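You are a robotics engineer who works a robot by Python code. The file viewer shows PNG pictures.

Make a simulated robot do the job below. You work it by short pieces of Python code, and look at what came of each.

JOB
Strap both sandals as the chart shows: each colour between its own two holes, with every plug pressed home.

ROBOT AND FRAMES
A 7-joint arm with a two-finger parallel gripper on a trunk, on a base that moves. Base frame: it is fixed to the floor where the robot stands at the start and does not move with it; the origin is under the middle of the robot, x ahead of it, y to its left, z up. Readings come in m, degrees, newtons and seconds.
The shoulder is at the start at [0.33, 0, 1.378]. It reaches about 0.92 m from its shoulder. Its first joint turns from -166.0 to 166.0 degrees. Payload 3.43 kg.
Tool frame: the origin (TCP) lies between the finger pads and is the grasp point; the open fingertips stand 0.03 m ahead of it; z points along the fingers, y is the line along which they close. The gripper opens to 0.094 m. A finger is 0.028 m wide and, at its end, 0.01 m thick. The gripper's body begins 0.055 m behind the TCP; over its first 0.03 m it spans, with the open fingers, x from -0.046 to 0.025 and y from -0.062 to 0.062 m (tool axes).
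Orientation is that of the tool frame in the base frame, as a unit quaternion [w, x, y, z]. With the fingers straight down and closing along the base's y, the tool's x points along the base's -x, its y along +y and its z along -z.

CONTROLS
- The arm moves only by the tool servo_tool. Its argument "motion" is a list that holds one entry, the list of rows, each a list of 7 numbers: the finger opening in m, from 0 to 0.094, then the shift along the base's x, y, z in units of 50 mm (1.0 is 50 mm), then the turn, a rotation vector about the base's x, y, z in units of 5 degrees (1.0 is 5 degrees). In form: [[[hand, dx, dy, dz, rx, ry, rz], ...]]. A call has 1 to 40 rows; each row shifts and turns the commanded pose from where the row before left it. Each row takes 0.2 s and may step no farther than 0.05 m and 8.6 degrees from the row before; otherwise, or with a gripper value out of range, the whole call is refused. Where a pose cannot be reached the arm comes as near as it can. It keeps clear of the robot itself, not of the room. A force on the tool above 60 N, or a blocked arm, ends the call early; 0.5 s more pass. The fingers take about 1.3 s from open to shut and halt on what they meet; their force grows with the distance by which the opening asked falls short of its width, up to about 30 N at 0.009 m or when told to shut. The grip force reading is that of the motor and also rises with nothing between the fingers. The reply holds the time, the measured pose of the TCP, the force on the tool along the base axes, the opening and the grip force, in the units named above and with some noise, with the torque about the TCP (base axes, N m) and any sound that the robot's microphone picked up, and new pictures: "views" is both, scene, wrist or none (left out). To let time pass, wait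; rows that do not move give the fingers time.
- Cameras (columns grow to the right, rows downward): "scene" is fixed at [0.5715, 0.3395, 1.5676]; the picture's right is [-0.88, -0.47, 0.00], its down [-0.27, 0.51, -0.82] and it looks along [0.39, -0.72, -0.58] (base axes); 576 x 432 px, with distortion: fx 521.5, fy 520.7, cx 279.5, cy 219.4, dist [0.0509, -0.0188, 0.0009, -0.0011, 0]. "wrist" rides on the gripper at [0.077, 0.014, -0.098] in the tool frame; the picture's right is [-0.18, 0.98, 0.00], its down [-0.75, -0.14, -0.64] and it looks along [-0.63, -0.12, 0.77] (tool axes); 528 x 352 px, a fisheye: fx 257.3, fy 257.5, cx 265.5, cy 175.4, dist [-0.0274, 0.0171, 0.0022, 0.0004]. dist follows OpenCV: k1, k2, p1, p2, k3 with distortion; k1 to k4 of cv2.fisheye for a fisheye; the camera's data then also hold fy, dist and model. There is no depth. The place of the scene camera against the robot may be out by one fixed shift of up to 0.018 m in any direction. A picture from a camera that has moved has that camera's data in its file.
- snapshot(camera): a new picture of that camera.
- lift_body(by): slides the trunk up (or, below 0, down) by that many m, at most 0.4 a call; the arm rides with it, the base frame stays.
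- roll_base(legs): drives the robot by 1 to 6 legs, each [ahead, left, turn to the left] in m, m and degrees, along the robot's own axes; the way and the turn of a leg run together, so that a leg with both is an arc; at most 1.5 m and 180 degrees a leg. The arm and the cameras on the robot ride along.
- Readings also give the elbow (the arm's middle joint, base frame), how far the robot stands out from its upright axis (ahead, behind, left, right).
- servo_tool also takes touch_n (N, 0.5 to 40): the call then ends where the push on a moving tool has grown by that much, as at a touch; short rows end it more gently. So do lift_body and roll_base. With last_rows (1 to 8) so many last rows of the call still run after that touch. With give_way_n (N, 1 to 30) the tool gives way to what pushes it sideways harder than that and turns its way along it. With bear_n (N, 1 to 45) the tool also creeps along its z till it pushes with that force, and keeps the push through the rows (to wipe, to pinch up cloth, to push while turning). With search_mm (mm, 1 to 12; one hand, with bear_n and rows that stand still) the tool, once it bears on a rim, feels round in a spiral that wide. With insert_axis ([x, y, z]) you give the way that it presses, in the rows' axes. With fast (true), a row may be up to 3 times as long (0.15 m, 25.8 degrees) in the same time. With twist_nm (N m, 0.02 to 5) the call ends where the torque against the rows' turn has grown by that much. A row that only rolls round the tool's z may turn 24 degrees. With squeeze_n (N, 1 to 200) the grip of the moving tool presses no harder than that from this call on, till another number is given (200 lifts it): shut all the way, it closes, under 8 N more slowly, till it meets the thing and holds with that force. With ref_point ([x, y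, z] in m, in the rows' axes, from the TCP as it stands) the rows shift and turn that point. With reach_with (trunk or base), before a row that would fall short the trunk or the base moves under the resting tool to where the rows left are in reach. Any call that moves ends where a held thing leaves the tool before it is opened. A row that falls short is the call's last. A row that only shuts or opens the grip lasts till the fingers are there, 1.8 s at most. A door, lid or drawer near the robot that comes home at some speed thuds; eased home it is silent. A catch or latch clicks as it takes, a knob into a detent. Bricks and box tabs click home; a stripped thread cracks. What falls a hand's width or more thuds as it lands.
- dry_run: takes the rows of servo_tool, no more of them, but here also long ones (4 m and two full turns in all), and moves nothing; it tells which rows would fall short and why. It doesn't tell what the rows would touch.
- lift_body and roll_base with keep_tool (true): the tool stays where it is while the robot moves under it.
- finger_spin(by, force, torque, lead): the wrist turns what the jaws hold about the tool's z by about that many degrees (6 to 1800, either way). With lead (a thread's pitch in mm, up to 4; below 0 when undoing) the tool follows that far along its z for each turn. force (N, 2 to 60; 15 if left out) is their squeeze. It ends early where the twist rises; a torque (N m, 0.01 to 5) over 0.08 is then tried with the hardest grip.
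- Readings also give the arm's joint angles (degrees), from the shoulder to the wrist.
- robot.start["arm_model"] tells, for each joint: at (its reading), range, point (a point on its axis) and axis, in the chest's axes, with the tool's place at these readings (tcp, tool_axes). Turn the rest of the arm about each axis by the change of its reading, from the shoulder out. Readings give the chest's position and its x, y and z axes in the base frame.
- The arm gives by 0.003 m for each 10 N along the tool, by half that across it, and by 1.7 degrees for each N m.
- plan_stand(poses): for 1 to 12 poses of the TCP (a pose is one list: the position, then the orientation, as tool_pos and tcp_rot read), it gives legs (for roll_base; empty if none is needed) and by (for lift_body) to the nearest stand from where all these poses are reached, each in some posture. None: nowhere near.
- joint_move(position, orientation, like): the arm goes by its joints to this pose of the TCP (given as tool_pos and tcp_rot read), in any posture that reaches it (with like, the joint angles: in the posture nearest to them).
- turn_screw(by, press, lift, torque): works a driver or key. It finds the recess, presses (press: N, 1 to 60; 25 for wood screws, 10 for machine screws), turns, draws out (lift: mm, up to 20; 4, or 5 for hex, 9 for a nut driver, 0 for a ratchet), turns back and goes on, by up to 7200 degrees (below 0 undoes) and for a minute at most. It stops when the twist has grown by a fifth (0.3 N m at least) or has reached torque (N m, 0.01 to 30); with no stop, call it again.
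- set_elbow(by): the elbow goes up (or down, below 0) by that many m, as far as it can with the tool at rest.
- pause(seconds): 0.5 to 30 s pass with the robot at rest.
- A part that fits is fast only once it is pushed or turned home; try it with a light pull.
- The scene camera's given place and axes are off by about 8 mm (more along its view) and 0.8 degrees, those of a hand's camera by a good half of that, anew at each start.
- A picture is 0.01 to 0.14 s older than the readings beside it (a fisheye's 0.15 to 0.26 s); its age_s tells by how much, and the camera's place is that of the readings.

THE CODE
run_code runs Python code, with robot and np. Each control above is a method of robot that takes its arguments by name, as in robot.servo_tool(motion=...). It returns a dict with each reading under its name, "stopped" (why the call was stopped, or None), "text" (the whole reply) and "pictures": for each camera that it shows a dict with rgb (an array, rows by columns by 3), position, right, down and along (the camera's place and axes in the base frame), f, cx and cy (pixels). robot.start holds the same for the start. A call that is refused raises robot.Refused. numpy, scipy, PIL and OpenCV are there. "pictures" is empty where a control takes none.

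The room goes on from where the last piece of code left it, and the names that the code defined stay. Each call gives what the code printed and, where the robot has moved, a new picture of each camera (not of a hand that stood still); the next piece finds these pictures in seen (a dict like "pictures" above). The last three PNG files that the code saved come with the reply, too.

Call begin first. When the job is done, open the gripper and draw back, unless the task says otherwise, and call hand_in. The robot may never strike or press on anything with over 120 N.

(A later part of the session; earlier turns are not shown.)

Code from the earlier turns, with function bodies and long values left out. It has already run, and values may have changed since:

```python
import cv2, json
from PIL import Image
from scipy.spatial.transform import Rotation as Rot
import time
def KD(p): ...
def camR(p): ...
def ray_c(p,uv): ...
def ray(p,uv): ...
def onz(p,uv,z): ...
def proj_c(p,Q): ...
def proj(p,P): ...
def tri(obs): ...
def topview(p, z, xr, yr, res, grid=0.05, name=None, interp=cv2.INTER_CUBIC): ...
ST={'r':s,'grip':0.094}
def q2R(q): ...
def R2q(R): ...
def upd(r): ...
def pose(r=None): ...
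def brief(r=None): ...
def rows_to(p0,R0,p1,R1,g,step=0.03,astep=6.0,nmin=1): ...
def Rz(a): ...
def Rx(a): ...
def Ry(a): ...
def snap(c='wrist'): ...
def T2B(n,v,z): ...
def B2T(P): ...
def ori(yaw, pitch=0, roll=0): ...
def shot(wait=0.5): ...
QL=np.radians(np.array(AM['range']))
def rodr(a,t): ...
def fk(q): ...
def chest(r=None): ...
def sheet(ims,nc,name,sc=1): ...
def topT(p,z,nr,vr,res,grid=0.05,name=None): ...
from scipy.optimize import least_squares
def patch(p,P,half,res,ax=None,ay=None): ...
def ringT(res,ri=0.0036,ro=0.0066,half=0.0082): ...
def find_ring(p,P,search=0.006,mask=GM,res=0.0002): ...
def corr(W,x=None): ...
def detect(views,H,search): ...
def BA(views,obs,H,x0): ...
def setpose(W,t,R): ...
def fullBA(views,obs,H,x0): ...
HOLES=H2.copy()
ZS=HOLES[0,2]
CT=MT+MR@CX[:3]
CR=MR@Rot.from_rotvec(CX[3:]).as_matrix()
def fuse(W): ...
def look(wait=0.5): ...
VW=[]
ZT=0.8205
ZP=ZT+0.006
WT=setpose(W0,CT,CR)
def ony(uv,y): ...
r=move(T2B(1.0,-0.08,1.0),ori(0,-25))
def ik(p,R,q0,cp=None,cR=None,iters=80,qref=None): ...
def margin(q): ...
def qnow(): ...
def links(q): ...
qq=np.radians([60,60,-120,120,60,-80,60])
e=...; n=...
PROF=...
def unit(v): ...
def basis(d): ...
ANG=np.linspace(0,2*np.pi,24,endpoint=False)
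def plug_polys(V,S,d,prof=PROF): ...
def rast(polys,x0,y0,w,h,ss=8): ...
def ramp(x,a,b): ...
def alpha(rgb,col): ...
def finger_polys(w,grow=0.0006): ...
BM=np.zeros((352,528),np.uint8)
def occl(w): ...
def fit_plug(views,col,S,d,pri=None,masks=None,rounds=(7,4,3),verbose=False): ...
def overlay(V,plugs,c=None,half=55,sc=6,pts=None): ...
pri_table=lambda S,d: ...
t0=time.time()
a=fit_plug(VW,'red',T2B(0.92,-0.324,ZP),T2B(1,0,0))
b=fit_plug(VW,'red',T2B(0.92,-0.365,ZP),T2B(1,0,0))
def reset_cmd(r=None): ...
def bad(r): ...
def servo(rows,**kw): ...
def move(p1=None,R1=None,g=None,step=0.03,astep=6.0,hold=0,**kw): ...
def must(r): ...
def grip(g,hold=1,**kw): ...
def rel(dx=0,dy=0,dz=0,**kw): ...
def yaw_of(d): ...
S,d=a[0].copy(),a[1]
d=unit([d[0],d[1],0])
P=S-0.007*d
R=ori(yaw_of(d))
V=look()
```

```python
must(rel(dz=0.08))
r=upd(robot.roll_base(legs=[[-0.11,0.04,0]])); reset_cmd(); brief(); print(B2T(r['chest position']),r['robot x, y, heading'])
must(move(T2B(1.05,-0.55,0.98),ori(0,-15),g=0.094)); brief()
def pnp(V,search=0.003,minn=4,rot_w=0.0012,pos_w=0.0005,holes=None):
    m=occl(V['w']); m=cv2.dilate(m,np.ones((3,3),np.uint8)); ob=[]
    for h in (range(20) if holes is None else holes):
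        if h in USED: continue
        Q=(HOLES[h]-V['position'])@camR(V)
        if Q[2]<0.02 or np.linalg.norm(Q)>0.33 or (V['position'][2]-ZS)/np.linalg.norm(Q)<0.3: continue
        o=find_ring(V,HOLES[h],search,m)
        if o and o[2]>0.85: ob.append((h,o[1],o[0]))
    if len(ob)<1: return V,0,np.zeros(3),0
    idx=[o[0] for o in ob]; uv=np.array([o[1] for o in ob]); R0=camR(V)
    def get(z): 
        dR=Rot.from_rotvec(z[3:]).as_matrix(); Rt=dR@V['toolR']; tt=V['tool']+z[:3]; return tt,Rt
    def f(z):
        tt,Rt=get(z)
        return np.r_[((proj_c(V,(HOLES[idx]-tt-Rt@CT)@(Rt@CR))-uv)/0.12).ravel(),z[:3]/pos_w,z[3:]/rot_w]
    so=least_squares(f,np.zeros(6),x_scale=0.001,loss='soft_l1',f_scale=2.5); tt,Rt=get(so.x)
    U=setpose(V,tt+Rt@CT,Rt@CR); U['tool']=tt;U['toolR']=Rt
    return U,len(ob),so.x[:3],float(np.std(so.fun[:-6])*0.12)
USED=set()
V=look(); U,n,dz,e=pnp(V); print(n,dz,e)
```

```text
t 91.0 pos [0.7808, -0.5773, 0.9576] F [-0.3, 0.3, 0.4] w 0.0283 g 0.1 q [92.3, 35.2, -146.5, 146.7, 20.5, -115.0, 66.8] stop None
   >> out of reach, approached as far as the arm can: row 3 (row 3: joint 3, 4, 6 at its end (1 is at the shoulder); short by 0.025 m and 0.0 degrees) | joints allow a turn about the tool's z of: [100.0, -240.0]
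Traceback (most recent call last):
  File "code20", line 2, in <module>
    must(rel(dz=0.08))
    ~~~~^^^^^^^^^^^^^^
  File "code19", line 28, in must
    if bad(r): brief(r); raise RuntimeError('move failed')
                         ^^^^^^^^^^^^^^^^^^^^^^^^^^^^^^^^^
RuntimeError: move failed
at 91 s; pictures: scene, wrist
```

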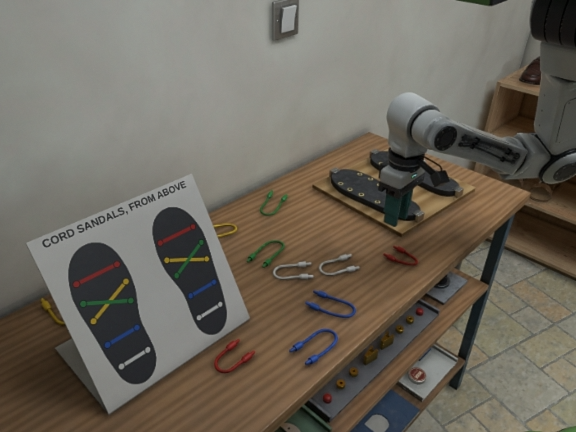

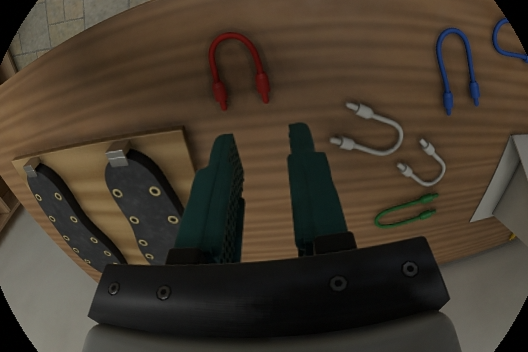

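```python
S,d=a[0].copy(),a[1]; S[2]=ZP; d=unit([d[0],d[1],0])
P=S-0.007*d; P[2]=ZT+0.0315; R=ori(yaw_of(d))
must(move(P+[0,0,0.08],R,g=0.028)); brief()
must(move(P+[0,0,0.03],R)); V=look(); 
S,d,io=fit_plug([V],'red',S,d,pri_table); print(B2T(S),B2T(d),io)
P=S-0.007*d; P[2]=ZT+0.0315
must(move(P,R,step=0.005,touch_n=6)); brief()
r=grip(0.0); brief(); V1=look()
must(rel(dz=0.05,step=0.01)); brief(); V2=look()
def scrop(P,name='b.png',hw=60,sc=8):
    Sc=snap('scene'); c=proj(Sc,P)[0].astype(int)
    im=Image.fromarray(Sc['rgb']).crop((c[0]-hw,c[1]-hw*3//4,c[0]+hw,c[1]+hw*3//4)); im.resize((im.width*sc,im.height*sc),Image.LANCZOS).save(name)
scrop(P+[0,0,0.02])
sheet([V['rgb'],V1['rgb'],V2['rgb']],2,'a.png',1.5)
```

```text
t 91.6 pos [0.7781, -0.5776, 0.9323] F [0.1, 0.9, 0.1] w 0.0283 g 0.1 q [84.0, 42.6, -146.6, 143.9, 22.7, -105.5, 74.9] stop None
   >> joints allow a turn about the tool's z of: [90.0, -280.0]
t 92.2 pos [0.778, -0.5753, 0.9053] F [-0.8, 0.0, -0.8] w 0.0283 g 0.0 q [69.0, 54.0, -146.6, 140.5, 26.5, -91.8, 89.2] stop None
   >> out of reach, approached as far as the arm can: row 2 (row 2: joint 3 at its end (1 is at the shoulder); short by 0.023 m and 0.0 degrees) | joints allow a turn about the tool's z of: [90.0, -260.0]
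Traceback (most recent call last):
  File "code21", line 5, in <module>
    must(move(P+[0,0,0.03],R)); V=look();
    ~~~~^^^^^^^^^^^^^^^^^^^^^^
  File "code19", line 28, in must
    if bad(r): brief(r); raise RuntimeError('move failed')
                         ^^^^^^^^^^^^^^^^^^^^^^^^^^^^^^^^^
RuntimeError: move failed
at 92 s; pictures: scene, wrist
```

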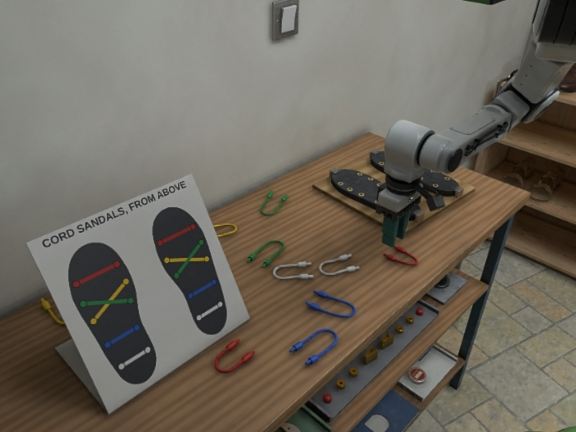

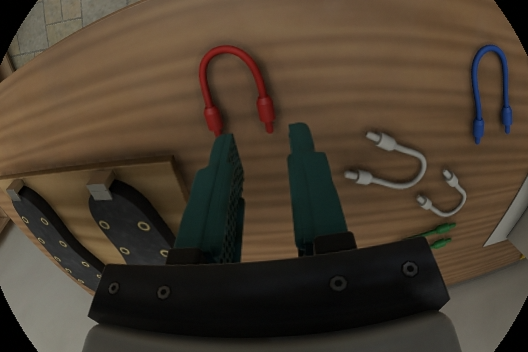

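```python
must(rel(dz=0.03))
r=upd(robot.roll_base(legs=[[-0.11,0.04,0]])); reset_cmd(); brief(); print(B2T(r['chest position']),r['robot x, y, heading'])
p=B2T(ST['cmd'][0])
must(move(T2B(0.98,-0.38,0.97),ori(0,0),g=0.094)); brief()
must(move(T2B(1.05,-0.55,0.98),ori(0,-15),g=0.094)); brief()
def pnp(V,search=0.003,minn=4,rot_w=0.0012,pos_w=0.0005,holes=None):
    m=occl(V['w']); m=cv2.dilate(m,np.ones((3,3),np.uint8)); ob=[]
    for h in (range(20) if holes is None else holes):
        if h in USED: continue
        Q=(HOLES[h]-V['position'])@camR(V)
        if Q[2]<0.02 or np.linalg.norm(Q)>0.33 or (V['position'][2]-ZS)/np.linalg.norm(Q)<0.3: continue
        o=find_ring(V,HOLES[h],search,m)
        if o and o[2]>0.85: ob.append((h,o[1],o[0]))
    if len(ob)<1: return V,0,np.zeros(3),0
    idx=[o[0] for o in ob]; uv=np.array([o[1] for o in ob]); R0=camR(V)
    def get(z): 
        dR=Rot.from_rotvec(z[3:]).as_matrix(); Rt=dR@V['toolR']; tt=V['tool']+z[:3]; return tt,Rt
    def f(z):
        tt,Rt=get(z)
        return np.r_[((proj_c(V,(HOLES[idx]-tt-Rt@CT)@(Rt@CR))-uv)/0.12).ravel(),z[:3]/pos_w,z[3:]/rot_w]
    so=least_squares(f,np.zeros(6),x_scale=0.001,loss='soft_l1',f_scale=2.5); tt,Rt=get(so.x)
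    U=setpose(V,tt+Rt@CT,Rt@CR); U['tool']=tt;U['toolR']=Rt
    return U,len(ob),so.x[:3],float(np.std(so.fun[:-6])*0.12)
USED=set()
V=look(); U,n,dz,e=pnp(V); print(n,dz,e)
```

```text
t 94.4 pos [0.683, -0.5073, 0.9358] F [0.8, 1.1, -0.2] w 0.0283 g 0.1 q [68.8, 54.8, -143.7, 145.4, 29.2, -96.0, 90.1] stop None
[ 0.6034 -0.3586  1.3783] [0.1547, -0.4232, -16.6]
t 96.2 pos [0.8281, -0.65, 0.9695] F [-0.6, 1.1, -0.1] w 0.0941 g 0.1 q [66.7, 64.5, -114.2, 127.5, 55.7, -88.2, 67.1] stop None
   >> joints allow a turn about the tool's z of: [120.0, -260.0]
t 98.0 pos [0.8436, -0.8314, 0.9799] F [0.3, 0.7, 0.0] w 0.0941 g 0.0 q [65.0, 73.1, -104.0, 97.8, 79.9, -91.0, 36.1] stop None
   >> joints allow a turn about the tool's z of: [140.0, -210.0]
12 [-0.0003 -0.0004  0.0003] 0.02300528717563565
at 99 s; pictures: scene, wrist
```

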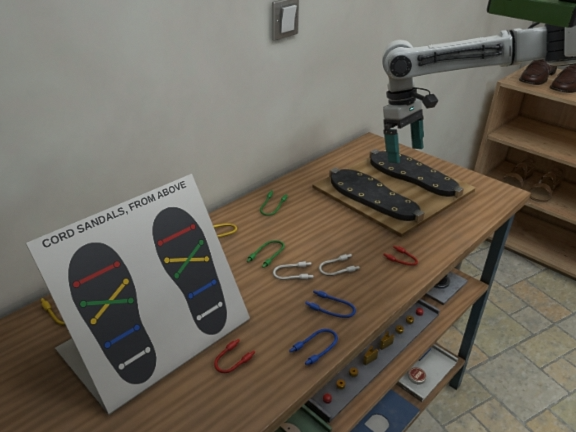

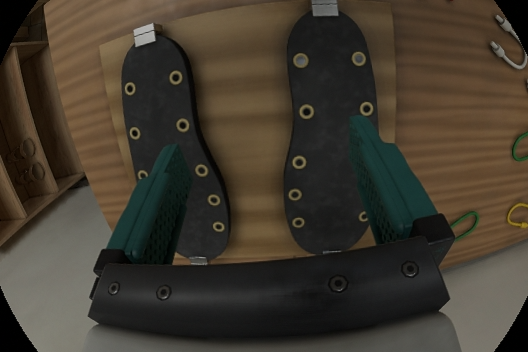

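```python
S,d=a[0].copy(),a[1]; S[2]=ZP; d=unit([d[0],d[1],0])
P=S-0.007*d; P[2]=ZT+0.0315; R=ori(yaw_of(d))
must(move(P+[0,0,0.08],R,g=0.028)); brief()
must(move(P+[0,0,0.03],R)); V=look(); 
S,d,io=fit_plug([V],'red',S,d,pri_table); print(B2T(S),B2T(d),io)
P=S-0.007*d; P[2]=ZT+0.0315
must(move(P,R,step=0.005,touch_n=6)); brief()
r=grip(0.0); brief(); V1=look()
must(rel(dz=0.05,step=0.01)); brief(); V2=look()
def scrop(P,name='b.png',hw=60,sc=8):
    Sc=snap('scene'); c=proj(Sc,P)[0].astype(int)
    im=Image.fromarray(Sc['rgb']).crop((c[0]-hw,c[1]-hw*3//4,c[0]+hw,c[1]+hw*3//4)); im.resize((im.width*sc,im.height*sc),Image.LANCZOS).save(name)
scrop(P+[0,0,0.02])
sheet([V['rgb'],V1['rgb'],V2['rgb']],2,'a.png',1.5)
```

```text
t 100.8 pos [0.7767, -0.5761, 0.9342] F [0.5, 0.2, -0.7] w 0.0281 g 0.0 q [67.0, 58.0, -126.1, 133.9, 43.1, -90.5, 75.9] stop None
   >> joints allow a turn about the tool's z of: [130.0, -280.0]
[ 0.9178 -0.3245  0.8265] [0.9997 0.0233 0.0002] [0.88]
t 103.8 pos [0.7766, -0.5783, 0.8508] F [0.6, 0.5, -0.5] w 0.0281 g 0.1 q [67.1, 53.9, -133.3, 121.9, 36.5, -80.8, 72.6] stop None
   >> joints allow a turn about the tool's z of: [140.0, -270.0]
t 104.8 pos [0.7767, -0.5752, 0.8515] F [0.4, -0.2, 0.2] w 0.0109 g 29.8 q [67.1, 53.9, -133.4, 121.9, 36.4, -80.9, 72.6] stop None
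   >> mean force: [-0.12, 0.31, -0.26] | joints allow a turn about the tool's z of: [140.0, -270.0]
t 106.9 pos [0.7766, -0.5786, 0.9019] F [-0.2, -0.2, -0.1] w 0.0109 g 30.3 q [67.3, 57.0, -129.5, 129.5, 40.3, -86.3, 74.6] stop None
   >> joints allow a turn about the tool's z of: [140.0, -270.0]
at 107 s; pictures: scene, wrist, b.png, a.png
```

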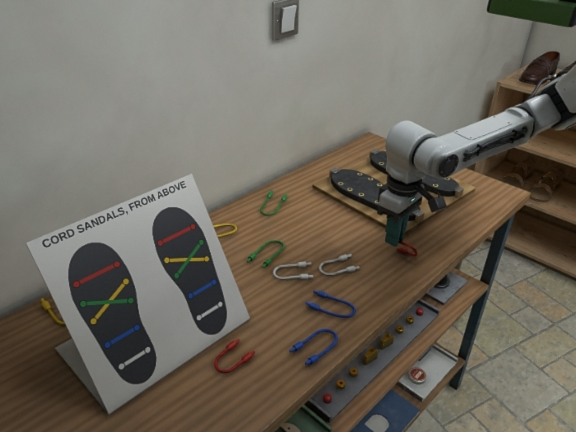

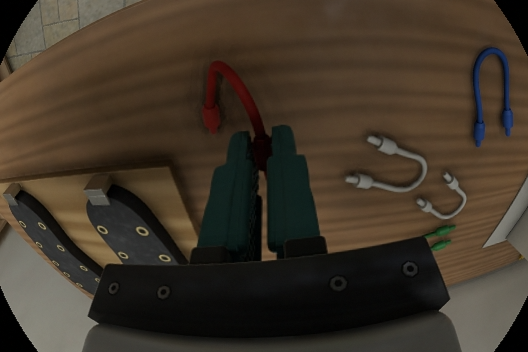

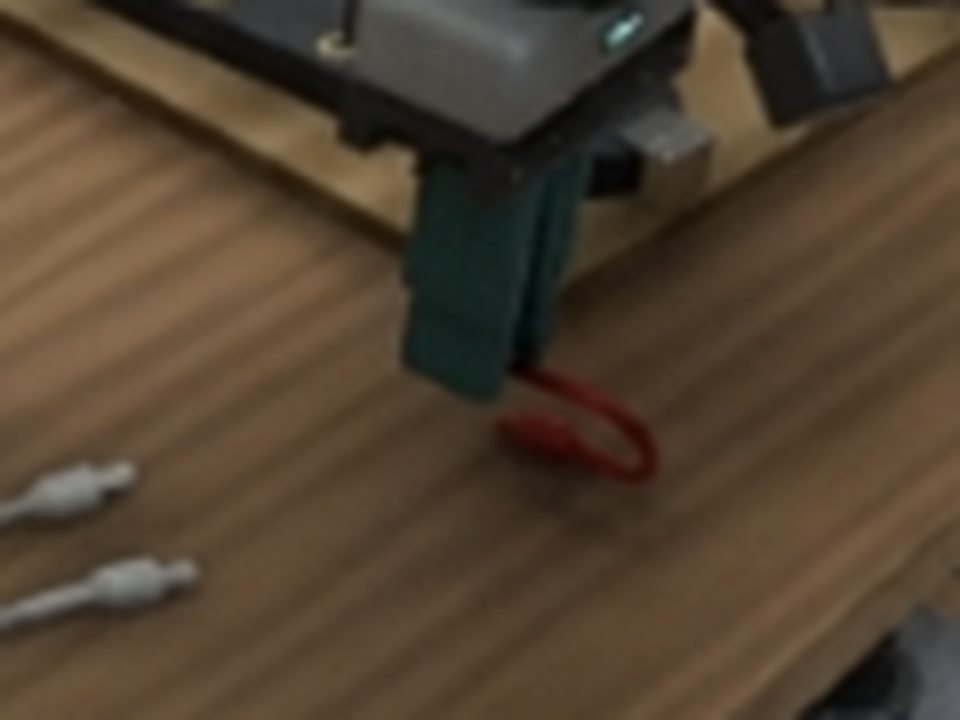

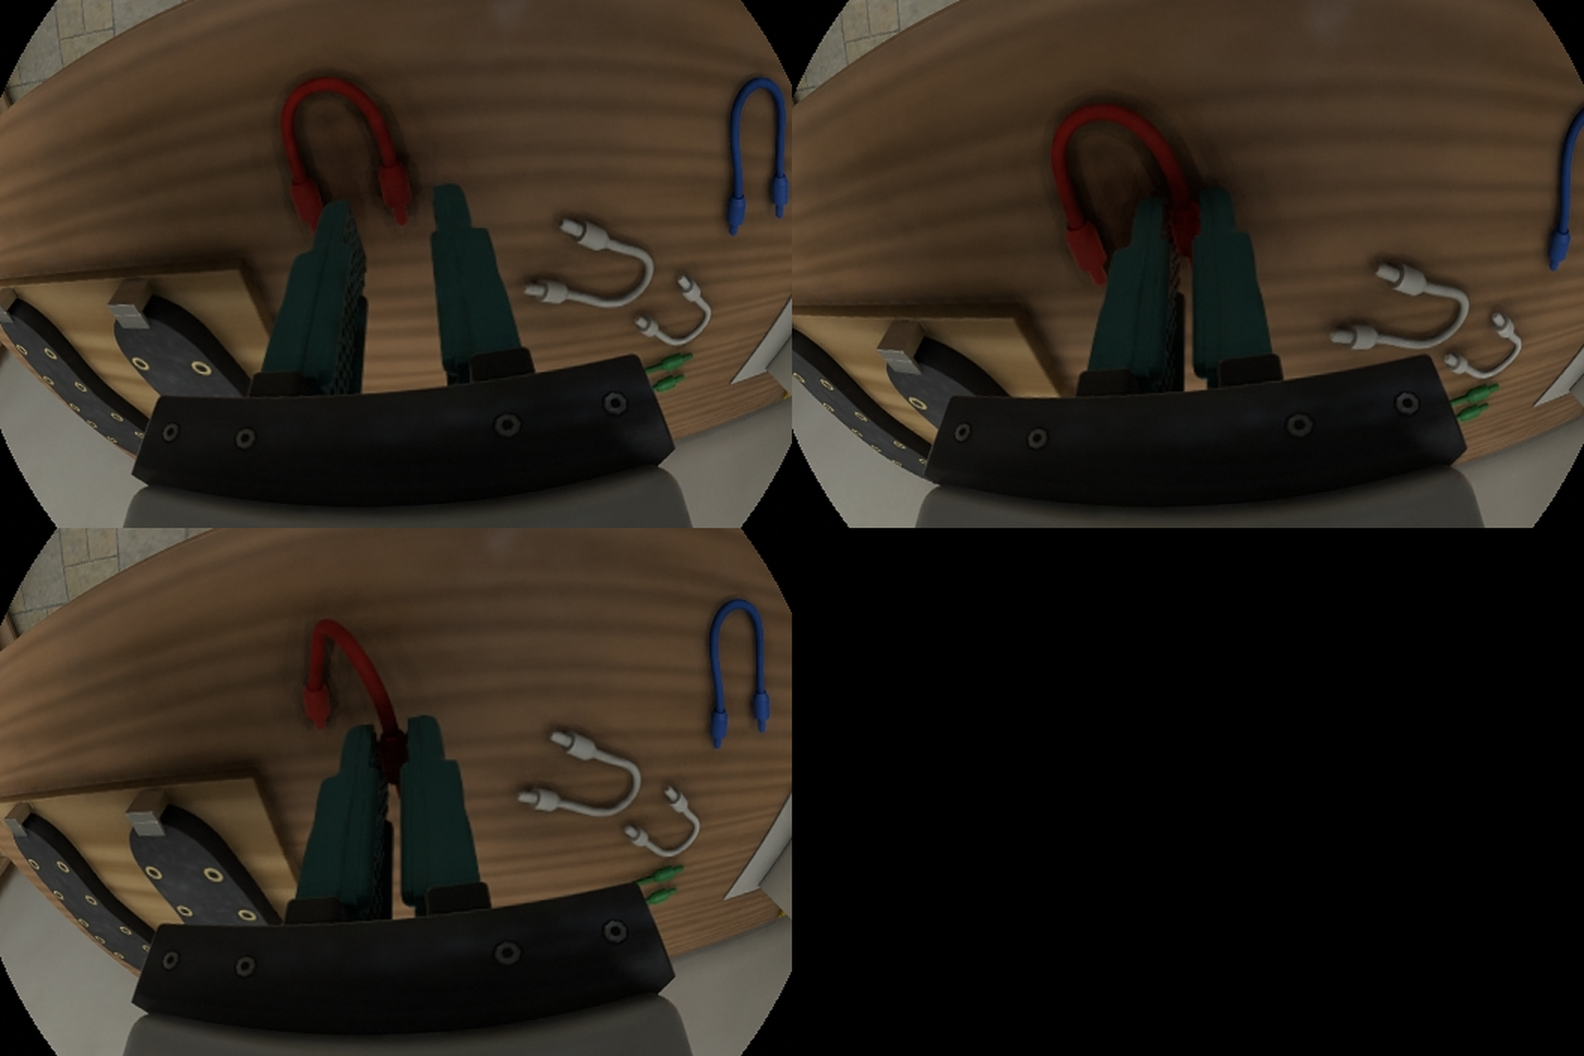

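```python
def tilt_pose(S,d,phi=60,aB=0.0,h0=0.0008):
    # plug on the table: fingers lean over the cord, camera on top
    R=ori(yaw_of(d)+180,-phi); A=np.array([-0.0135,0,0.03]); B=np.array([0.0135,0,0.03])
    dd=unit([d[0],d[1],0]); Bw=S-aB*dd; P=Bw-R@B; P[2]=ZT+h0-(R@A)[2]
    return P,R
for (n,v) in [(0.86,-0.24),(0.90,-0.24),(0.87,-0.2),(1.15,-0.2)]:
  for yw in (90,75,105,120):
    P,R=tilt_pose(T2B(n,v,ZP),T2B(np.cos(np.radians(yw)),np.sin(np.radians(yw)),0))
    q,e=ik(P,R,qnow()); print(n,v,yw,round(e,4),np.degrees(q).round(),round(margin(q)),links(q).round(2).tolist())
```

```text
0.86 -0.24 90 0.0 [ 100.   45. -135.  113.   91.  -51.  101.] 12 [[0.59, -0.6, 1.1], [0.85, -0.42, 1.01], [0.86, -0.45, 0.95]]
0.86 -0.24 75 0.0 [ 106.   49. -146.  118.   81.  -32.  113.] 1 [[0.56, -0.61, 1.11], [0.79, -0.41, 1.0], [0.81, -0.44, 0.95]]
0.86 -0.24 105 0.0 [  91.   41. -125.  106.   94.  -67.   93.] 22 [[0.63, -0.59, 1.09], [0.9, -0.41, 1.01], [0.91, -0.44, 0.95]]
0.86 -0.24 120 0.0 [  77.   42. -116.   99.   98.  -77.   86.] 31 [[0.69, -0.58, 1.09], [0.95, -0.39, 1.01], [0.97, -0.42, 0.95]]
0.9 -0.24 90 0.0 [  97.   40. -127.  108.   90.  -57.  101.] 20 [[0.61, -0.58, 1.08], [0.89, -0.42, 1.01], [0.9, -0.45, 0.95]]
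0.9 -0.24 75 0.0 [ 103.   45. -139.  115.   82.  -37.  113.] 8 [[0.58, -0.6, 1.1], [0.83, -0.41, 1.0], [0.85, -0.44, 0.95]]
0.9 -0.24 105 0.0 [  85.   37. -116.  100.   94.  -72.   93.] 31 [[0.66, -0.57, 1.08], [0.94, -0.41, 1.01], [0.95, -0.44, 0.95]]
0.9 -0.24 120 0.0 [  69.   41. -108.   92.  100.  -79.   84.] 36 [[0.72, -0.56, 1.09], [0.99, -0.39, 1.01], [1.01, -0.42, 0.95]]
0.87 -0.2 90 0.0 [  94.   43. -136.  113.   86.  -46.  107.] 11 [[0.61, -0.59, 1.09], [0.85, -0.38, 1.0], [0.87, -0.41, 0.95]]
0.87 -0.2 75 0.0134 [ 104.   45. -147.  118.   71.  -31.  122.] 0 [[0.57, -0.6, 1.1], [0.8, -0.37, 1.0], [0.82, -0.41, 0.95]]
0.87 -0.2 105 0.0 [  87.   38. -124.  106.   91.  -65.   97.] 23 [[0.65, -0.57, 1.08], [0.91, -0.37, 1.01], [0.92, -0.4, 0.95]]
0.87 -0.2 120 0.0 [  72.   38. -114.   98.   96.  -76.   89.] 33 [[0.71, -0.55, 1.08], [0.96, -0.35, 1.01], [0.98, -0.38, 0.95]]
1.15 -0.2 90 0.0 [ 27.  40. -59.  51.  97. -70.  86.] 45 [[0.85, -0.44, 1.11], [1.15, -0.38, 1.01], [1.15, -0.41, 0.95]]
1.15 -0.2 75 0.0 [ 41.  30. -66.  71.  84. -58. 104.] 57 [[0.78, -0.46, 1.07], [1.09, -0.37, 1.0], [1.1, -0.4, 0.95]]
1.15 -0.2 105 0.0247 [ 13.  46. -42.  34.  90. -85.  73.] 30 [[0.89, -0.4, 1.14], [1.19, -0.36, 1.02], [1.18, -0.4, 0.97]]
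1.15 -0.2 120 0.0619 [ 11.  49. -44.  35.  90. -93.  69.] 22 [[0.9, -0.39, 1.16], [1.21, -0.33, 1.05], [1.2, -0.37, 0.99]]
at 107 s; pictures: none, as the robot has not moved
```

```python
def dirT(y): return T2B(np.cos(np.radians(y)),np.sin(np.radians(y)),0)
YS=100
Sg=T2B(0.868,-0.26,ZP); dg=dirT(YS); side=dirT(YS-90)
Pg=Sg-0.007*dg; Pg[2]=ZT+0.0318
must(rel(dz=0.02))
must(move(Pg+0.015*side+[0,0,0.06],ori(YS),step=0.02,astep=5,hold=3)); brief()
must(move(Pg+0.015*side+[0,0,0.035],step=0.01))
must(move(Pg+[0,0,0.004],step=0.006)); must(move(Pg,step=0.002,touch_n=6)); brief()
grip(0.026); must(rel(dz=0.05,step=0.015)); V=look()
p1=fit_plug([V],'red',Sg,dg,pri_table); print(B2T(p1[0]),yaw_of(p1[1]),p1[2])
p2=fit_plug([V],'red',Sg+0.04*side,dg,pri_table); print(B2T(p2[0]),yaw_of(p2[1]),p2[2])
sheet([overlay(V,[p1[:2],p2[:2]],half=80,sc=5)],1,'a.png')
```

```text
t 112.7 pos [0.7671, -0.5117, 0.9119] F [-0.6, 0.7, -0.3] w 0.0109 g 30.1 q [42.2, 75.3, -138.3, 133.0, 43.4, -69.2, 6.6] stop None
   >> mean force: [0.11, 0.36, -0.17] | joints allow a turn about the tool's z of: [230.0, -190.0]
t 116.3 pos [0.7552, -0.5073, 0.853] F [-0.2, 0.4, -0.9] w 0.0109 g 29.5 q [42.5, 68.7, -144.2, 125.5, 36.5, -66.2, 6.3] stop None
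   >> joints allow a turn about the tool's z of: [220.0, -180.0]
[ 0.8671 -0.2601  0.8265] 103.88639011532443 [0.94]
[ 0.9054 -0.2267  0.8265] 70.52628515348364 [0.0]
at 119 s; pictures: scene, wrist, a.png
```

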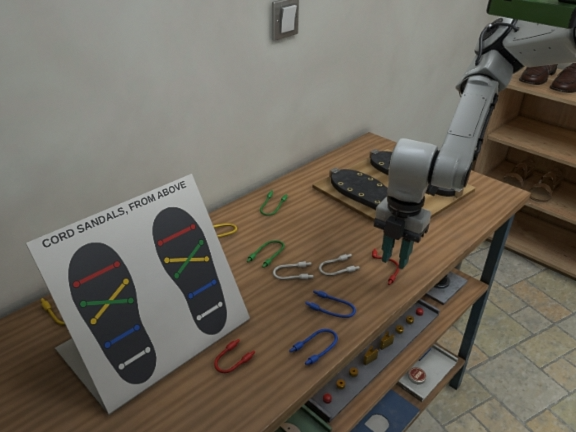

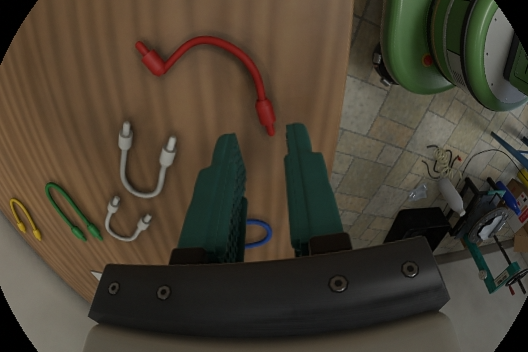

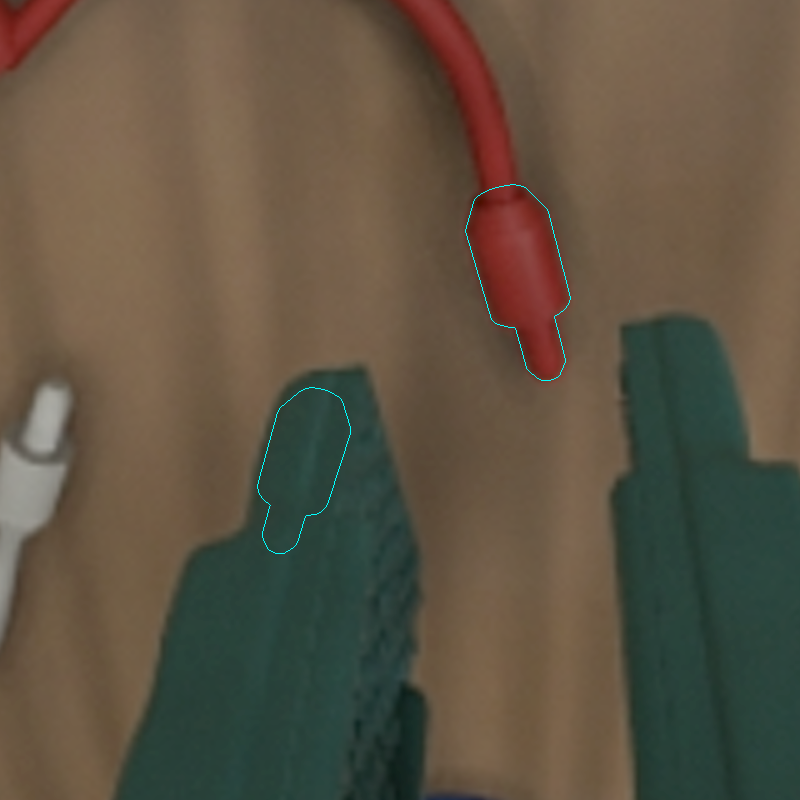

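```python
must(move(T2B(0.90,-0.29,0.91),ori(YS,-10),g=0.094,hold=3)); V=look(1.0)
topT(V,ZP,(0.83,0.98),(-0.40,-0.22),0.00016,0.02,'a.png')
scrop(T2B(0.9,-0.3,ZP),hw=40,sc=12)
```

```text
at 121 s; pictures: scene, wrist, a.png, b.png
```

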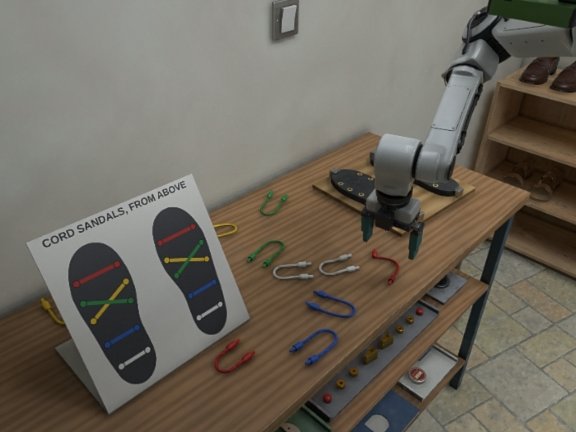

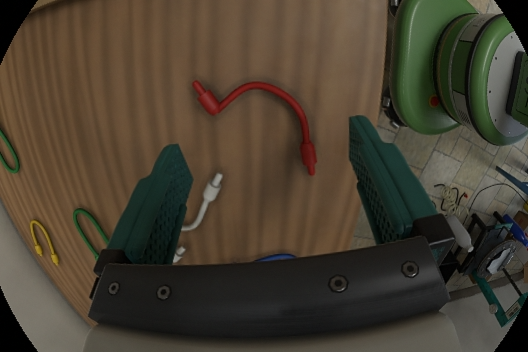

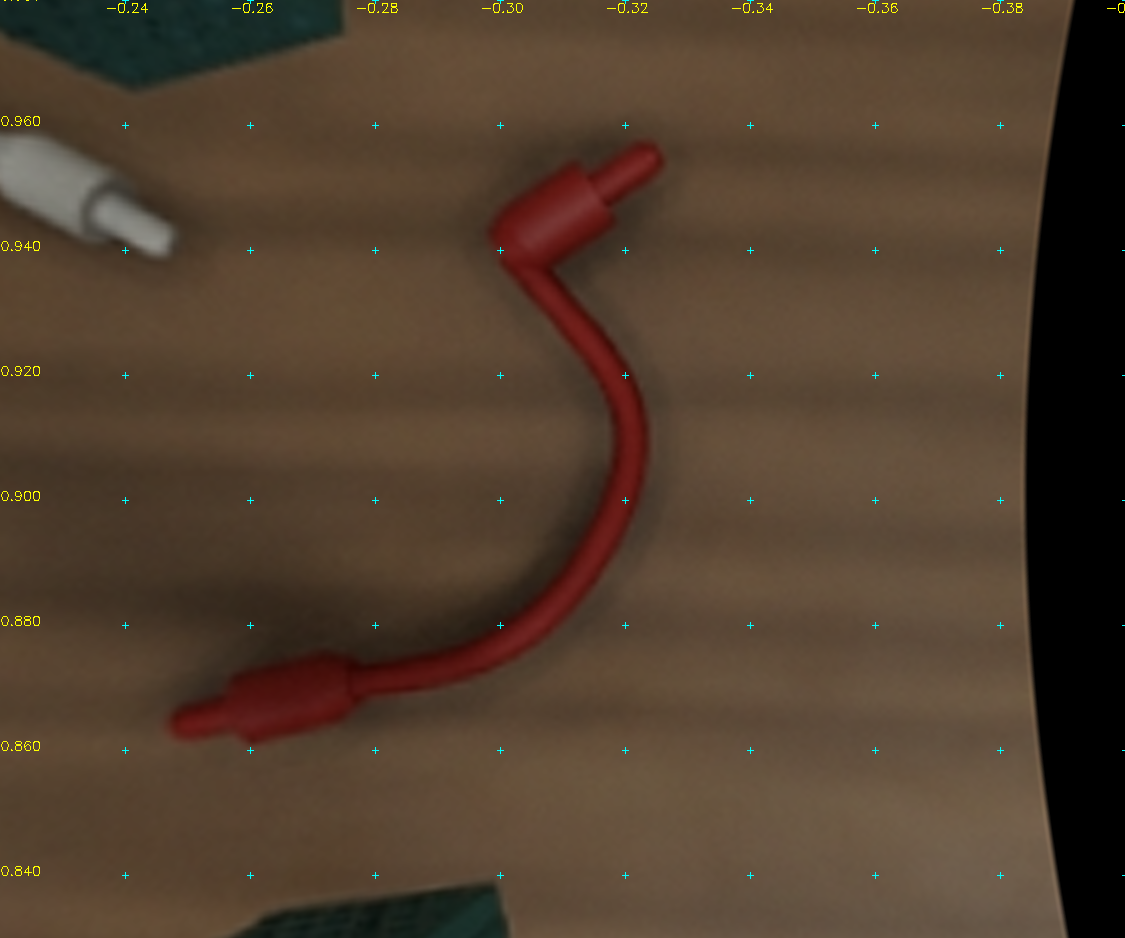

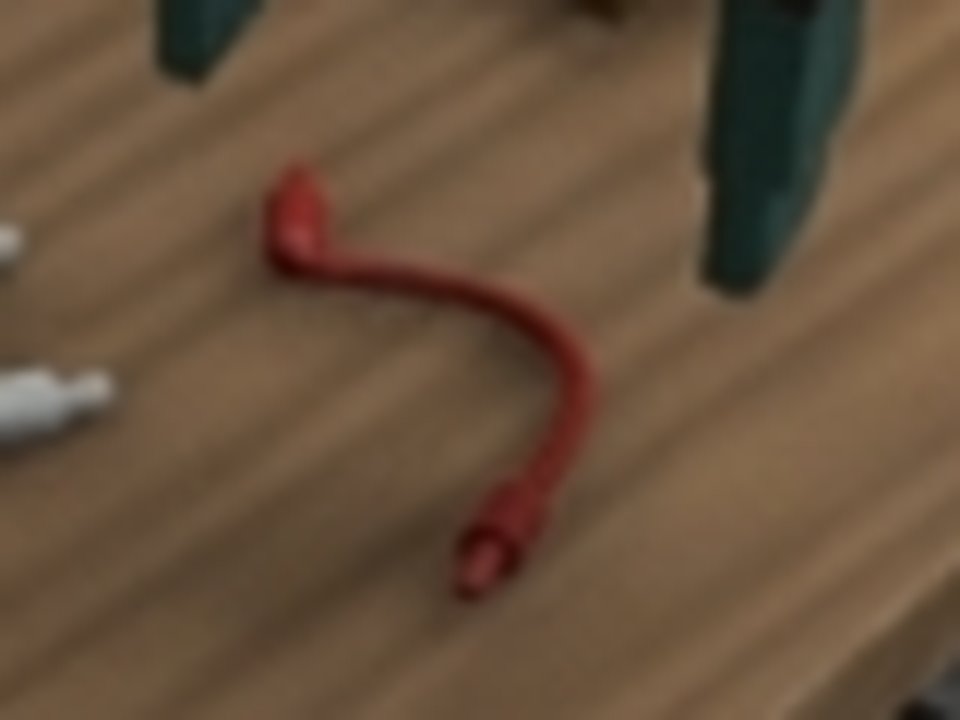

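```python
p1=fit_plug([V],'red',p1[0],p1[1],pri_table); print(B2T(p1[0]),yaw_of(p1[1]),p1[2])
S,d=p1[:2]
P,R=tilt_pose(S,d,60,0.0)
def dry(p1,R1,p0R0=None):
    p0,R0=p0R0 or ST['cmd']; r=robot.dry_run(motion=[rows_to(p0,R0,p1,R1,ST['grip'],0.05,8)[:40]]); return r['text']
must(rel(dz=0.03,g=0.028))
print(dry(P+[0,0,0.06],R))
print(dry(ST['cmd'][0],ori(0,0)))
```

```text
[ 0.8669 -0.2597  0.8265] 103.4565747300531 [0.93]
every row is in reach
every row is in reach
at 123 s; pictures: scene, wrist
```

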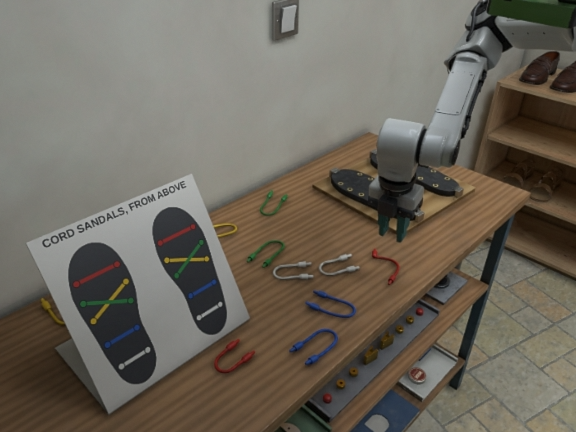

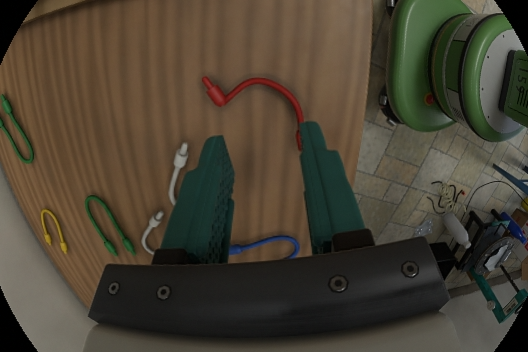

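```python
must(move(T2B(0.90,-0.28,0.94),ori(0,0))); brief()
must(move(P+[0,0,0.07],R)); brief()
must(move(P+[0,0,0.025],R,step=0.015)); brief(); print(links(qnow()).round(3))
V=look(); p1=fit_plug([V],'red',S,d,pri_table); print(B2T(p1[0]),yaw_of(p1[1]),p1[2])
sheet([overlay(V,[p1[:2]],half=70,sc=6)],1,'a.png'); scrop(P+T2B(0,-0.1,0.05),hw=90,sc=6)
```

```text
t 126.4 pos [0.7801, -0.5322, 0.9384] F [-0.8, 0.0, -0.1] w 0.0284 g 0.2 q [59.6, 57.6, -125.5, 134.8, 43.4, -91.5, 85.7] stop None
   >> joints allow a turn about the tool's z of: [110.0, -290.0]
t 130.1 pos [0.7499, -0.5338, 0.9173] F [0.4, -0.2, 0.3] w 0.0284 g 0.0 q [99.3, 40.8, -120.5, 117.7, 92.3, -76.4, 102.0] stop None
   >> joints allow a turn about the tool's z of: [70.0, -270.0]
t 131.1 pos [0.7494, -0.5329, 0.8718] F [0.7, 0.9, 0.3] w 0.0284 g 0.0 q [98.3, 38.7, -122.4, 110.0, 91.5, -74.9, 95.8] stop None
   >> joints allow a turn about the tool's z of: [80.0, -260.0]
[[ 0.605 -0.577  1.078]
 [ 0.9   -0.434  1.03 ]
 [ 0.914 -0.464  0.975]]
[ 0.8664 -0.2599  0.8265] 104.05422093388881 [0.9]
at 132 s; pictures: scene, wrist, a.png, b.png
```

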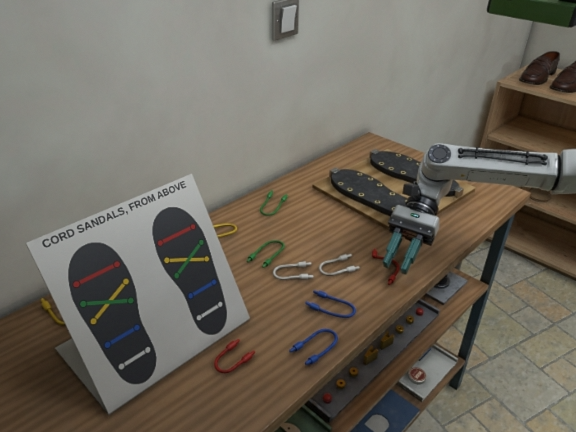

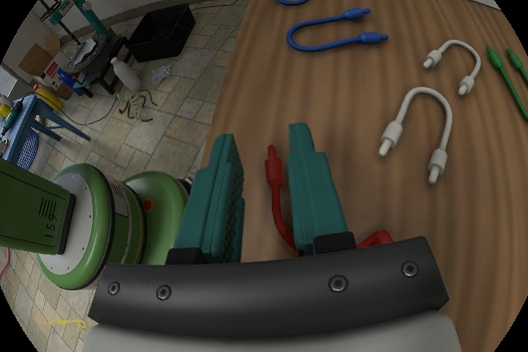

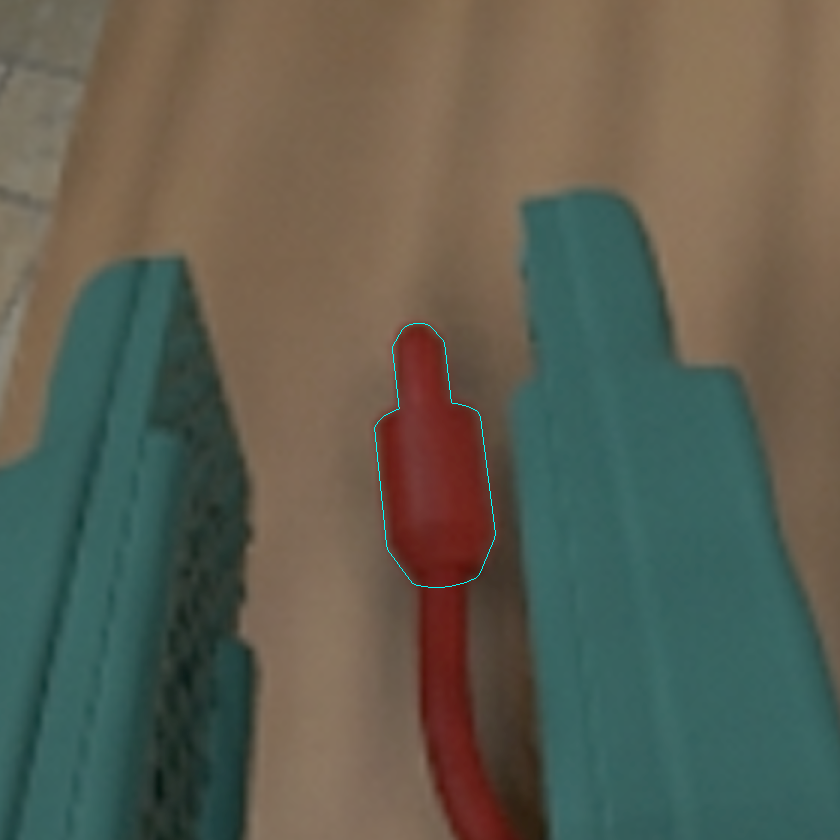

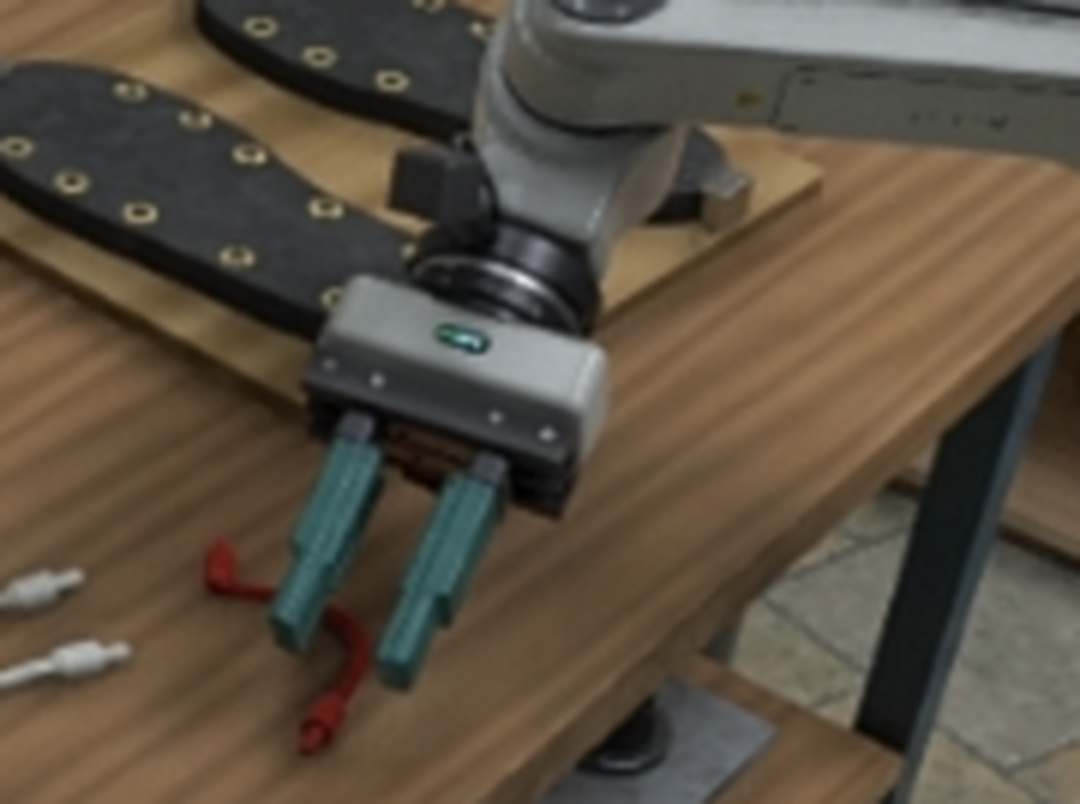

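```python
S,d=p1[:2]; P,R=tilt_pose(S,d,60,0.0)
must(move(P+[0,0,0.006],R,step=0.008,touch_n=8))
r=move(P+[0,0,-0.004],step=0.0007,touch_n=2.5); brief(); print('planned z',P[2])
V=look(); print(V['tool'])
r=rel(dz=0.0004)
r=grip(0.0); brief(); V1=look()
def toolview(V):
    U=setpose(V,CT,CR); return U
def inhand(V,col,St,dt):
    U=toolview(V); S_,d_,io=fit_plug([U],col,St,dt,lambda S,d:[S[1]/0.0002,d[1]/0.03]); return S_,d_,io
St=V1['toolR'].T@(S-V1['tool']); dt=V1['toolR'].T@d; print(St,dt)
h1=inhand(V1,'red',St,dt); print(h1)
must(rel(dz=0.03,step=0.006)); V2=look(); h2=inhand(V2,'red',St,dt); print(h2)
sheet([overlay(toolview(V1),[h1[:2]],half=60,sc=6),overlay(toolview(V2),[h2[:2]],half=60,sc=6)],2,'a.png'); scrop(P,hw=40,sc=10)
```

```text
t 135.7 pos [0.7501, -0.534, 0.8475] F [0.5, 0.4, 1.9] w 0.0284 g 0.1 q [96.6, 37.1, -122.0, 104.9, 91.5, -74.8, 91.9] stop stopped in row 12: the force on the tool changed by as much as was asked; the commanded pose now lies on the row's line, as far along as the tool got
   >> joints allow a turn about the tool's z of: [80.0, -260.0] | stopped in row 12: the force on the tool changed by as much as was asked; the commanded pose now lies on the row's line, as far along as the tool got
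planned z 0.8479913429510899
[ 0.7509 -0.5342  0.8473]
t 137.4 pos [0.7501, -0.5338, 0.8475] F [0.4, -1.0, 1.6] w 0.01 g 30.2 q [96.7, 37.1, -122.1, 104.9, 91.5, -74.8, 91.9] stop None
   >> mean force: [-0.2, -0.2, 1.46] | joints allow a turn about the tool's z of: [80.0, -260.0]
[-0.0019  0.      0.0383] [ 0.4994 -0.0014  0.8663]
(array([-0.0013, -0.    ,  0.0375]), array([0.5029, 0.0027, 0.8643]), [0.76])
(array([-0.003 , -0.    ,  0.0405]), array([ 0.5295, -0.0256,  0.8479]), [0.73])
at 140 s; pictures: scene, wrist, a.png, b.png
```

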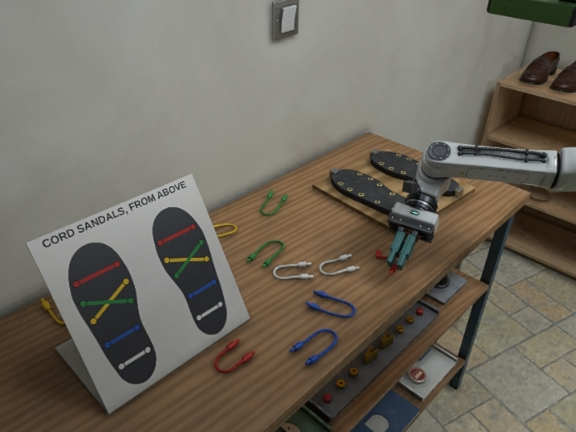

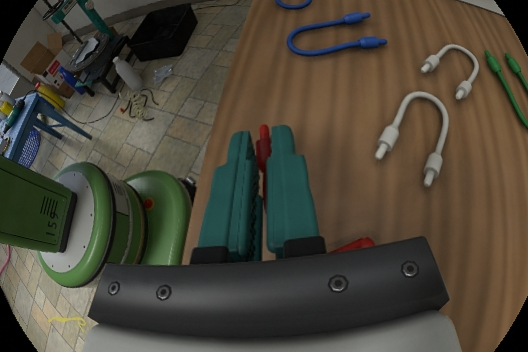

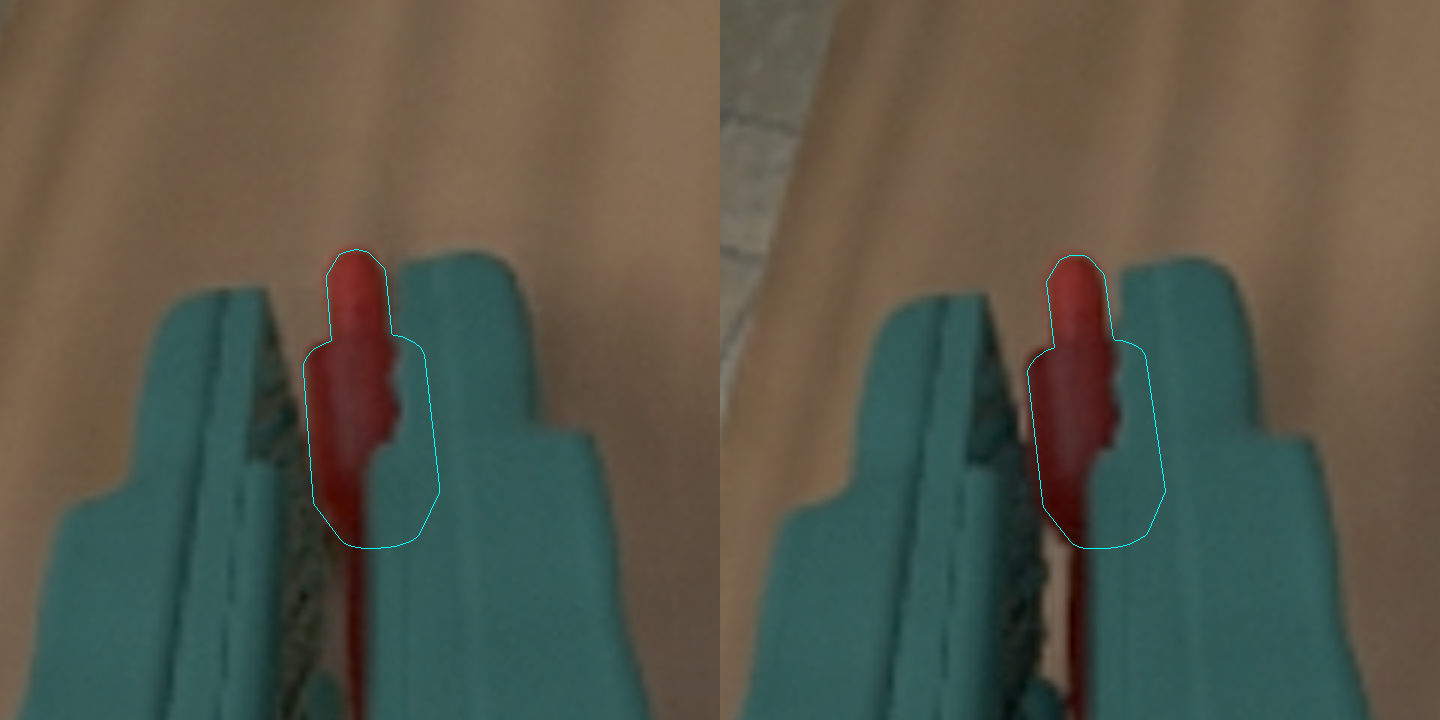

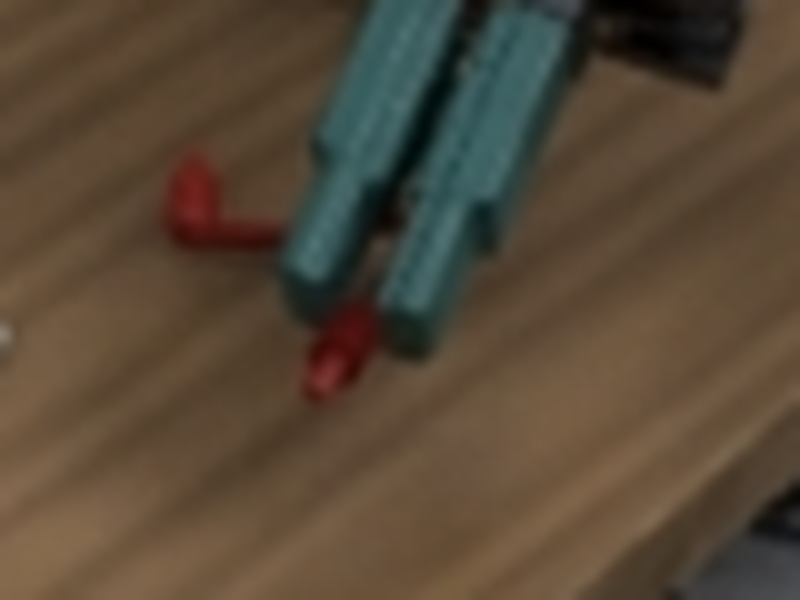

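```python
HS,HD=h1[0].copy(),h1[1].copy()
must(rel(dz=0.12,step=0.015)); brief()
p,R=ST['cmd']
must(move(T2B(0.96,-0.30,1.0),ori(0,30),step=0.01,astep=4,hold=3)); brief()
V=look(1.5); h2=inhand(V,'red',HS,HD); print(h2)
sheet([overlay(toolview(V),[(HS,HD)],half=100,sc=5)],1,'a.png'); scrop(ST['cmd'][0]+[0,0,-0.04],hw=60,sc=8)
```

```text
t 142.1 pos [0.7507, -0.5329, 0.9984] F [-0.2, -0.1, -0.5] w 0.0101 g 29.8 q [97.8, 44.4, -113.7, 129.1, 96.4, -79.0, 112.8] stop None
   >> joints allow a turn about the tool's z of: [60.0, -280.0]
t 148.7 pos [0.8332, -0.5682, 1.0001] F [0.3, -0.5, -0.6] w 0.0101 g 30.4 q [62.7, 63.0, -133.1, 140.1, 10.4, -87.9, 91.0] stop None
   >> mean force: [0.24, -0.51, -0.29] | joints allow a turn about the tool's z of: [140.0, -300.0]
(array([ 0.01  , -0.0001,  0.0302]), array([ 0.9927,  0.0564, -0.1063]), [0.82])
at 150 s; pictures: scene, wrist, a.png, b.png
```

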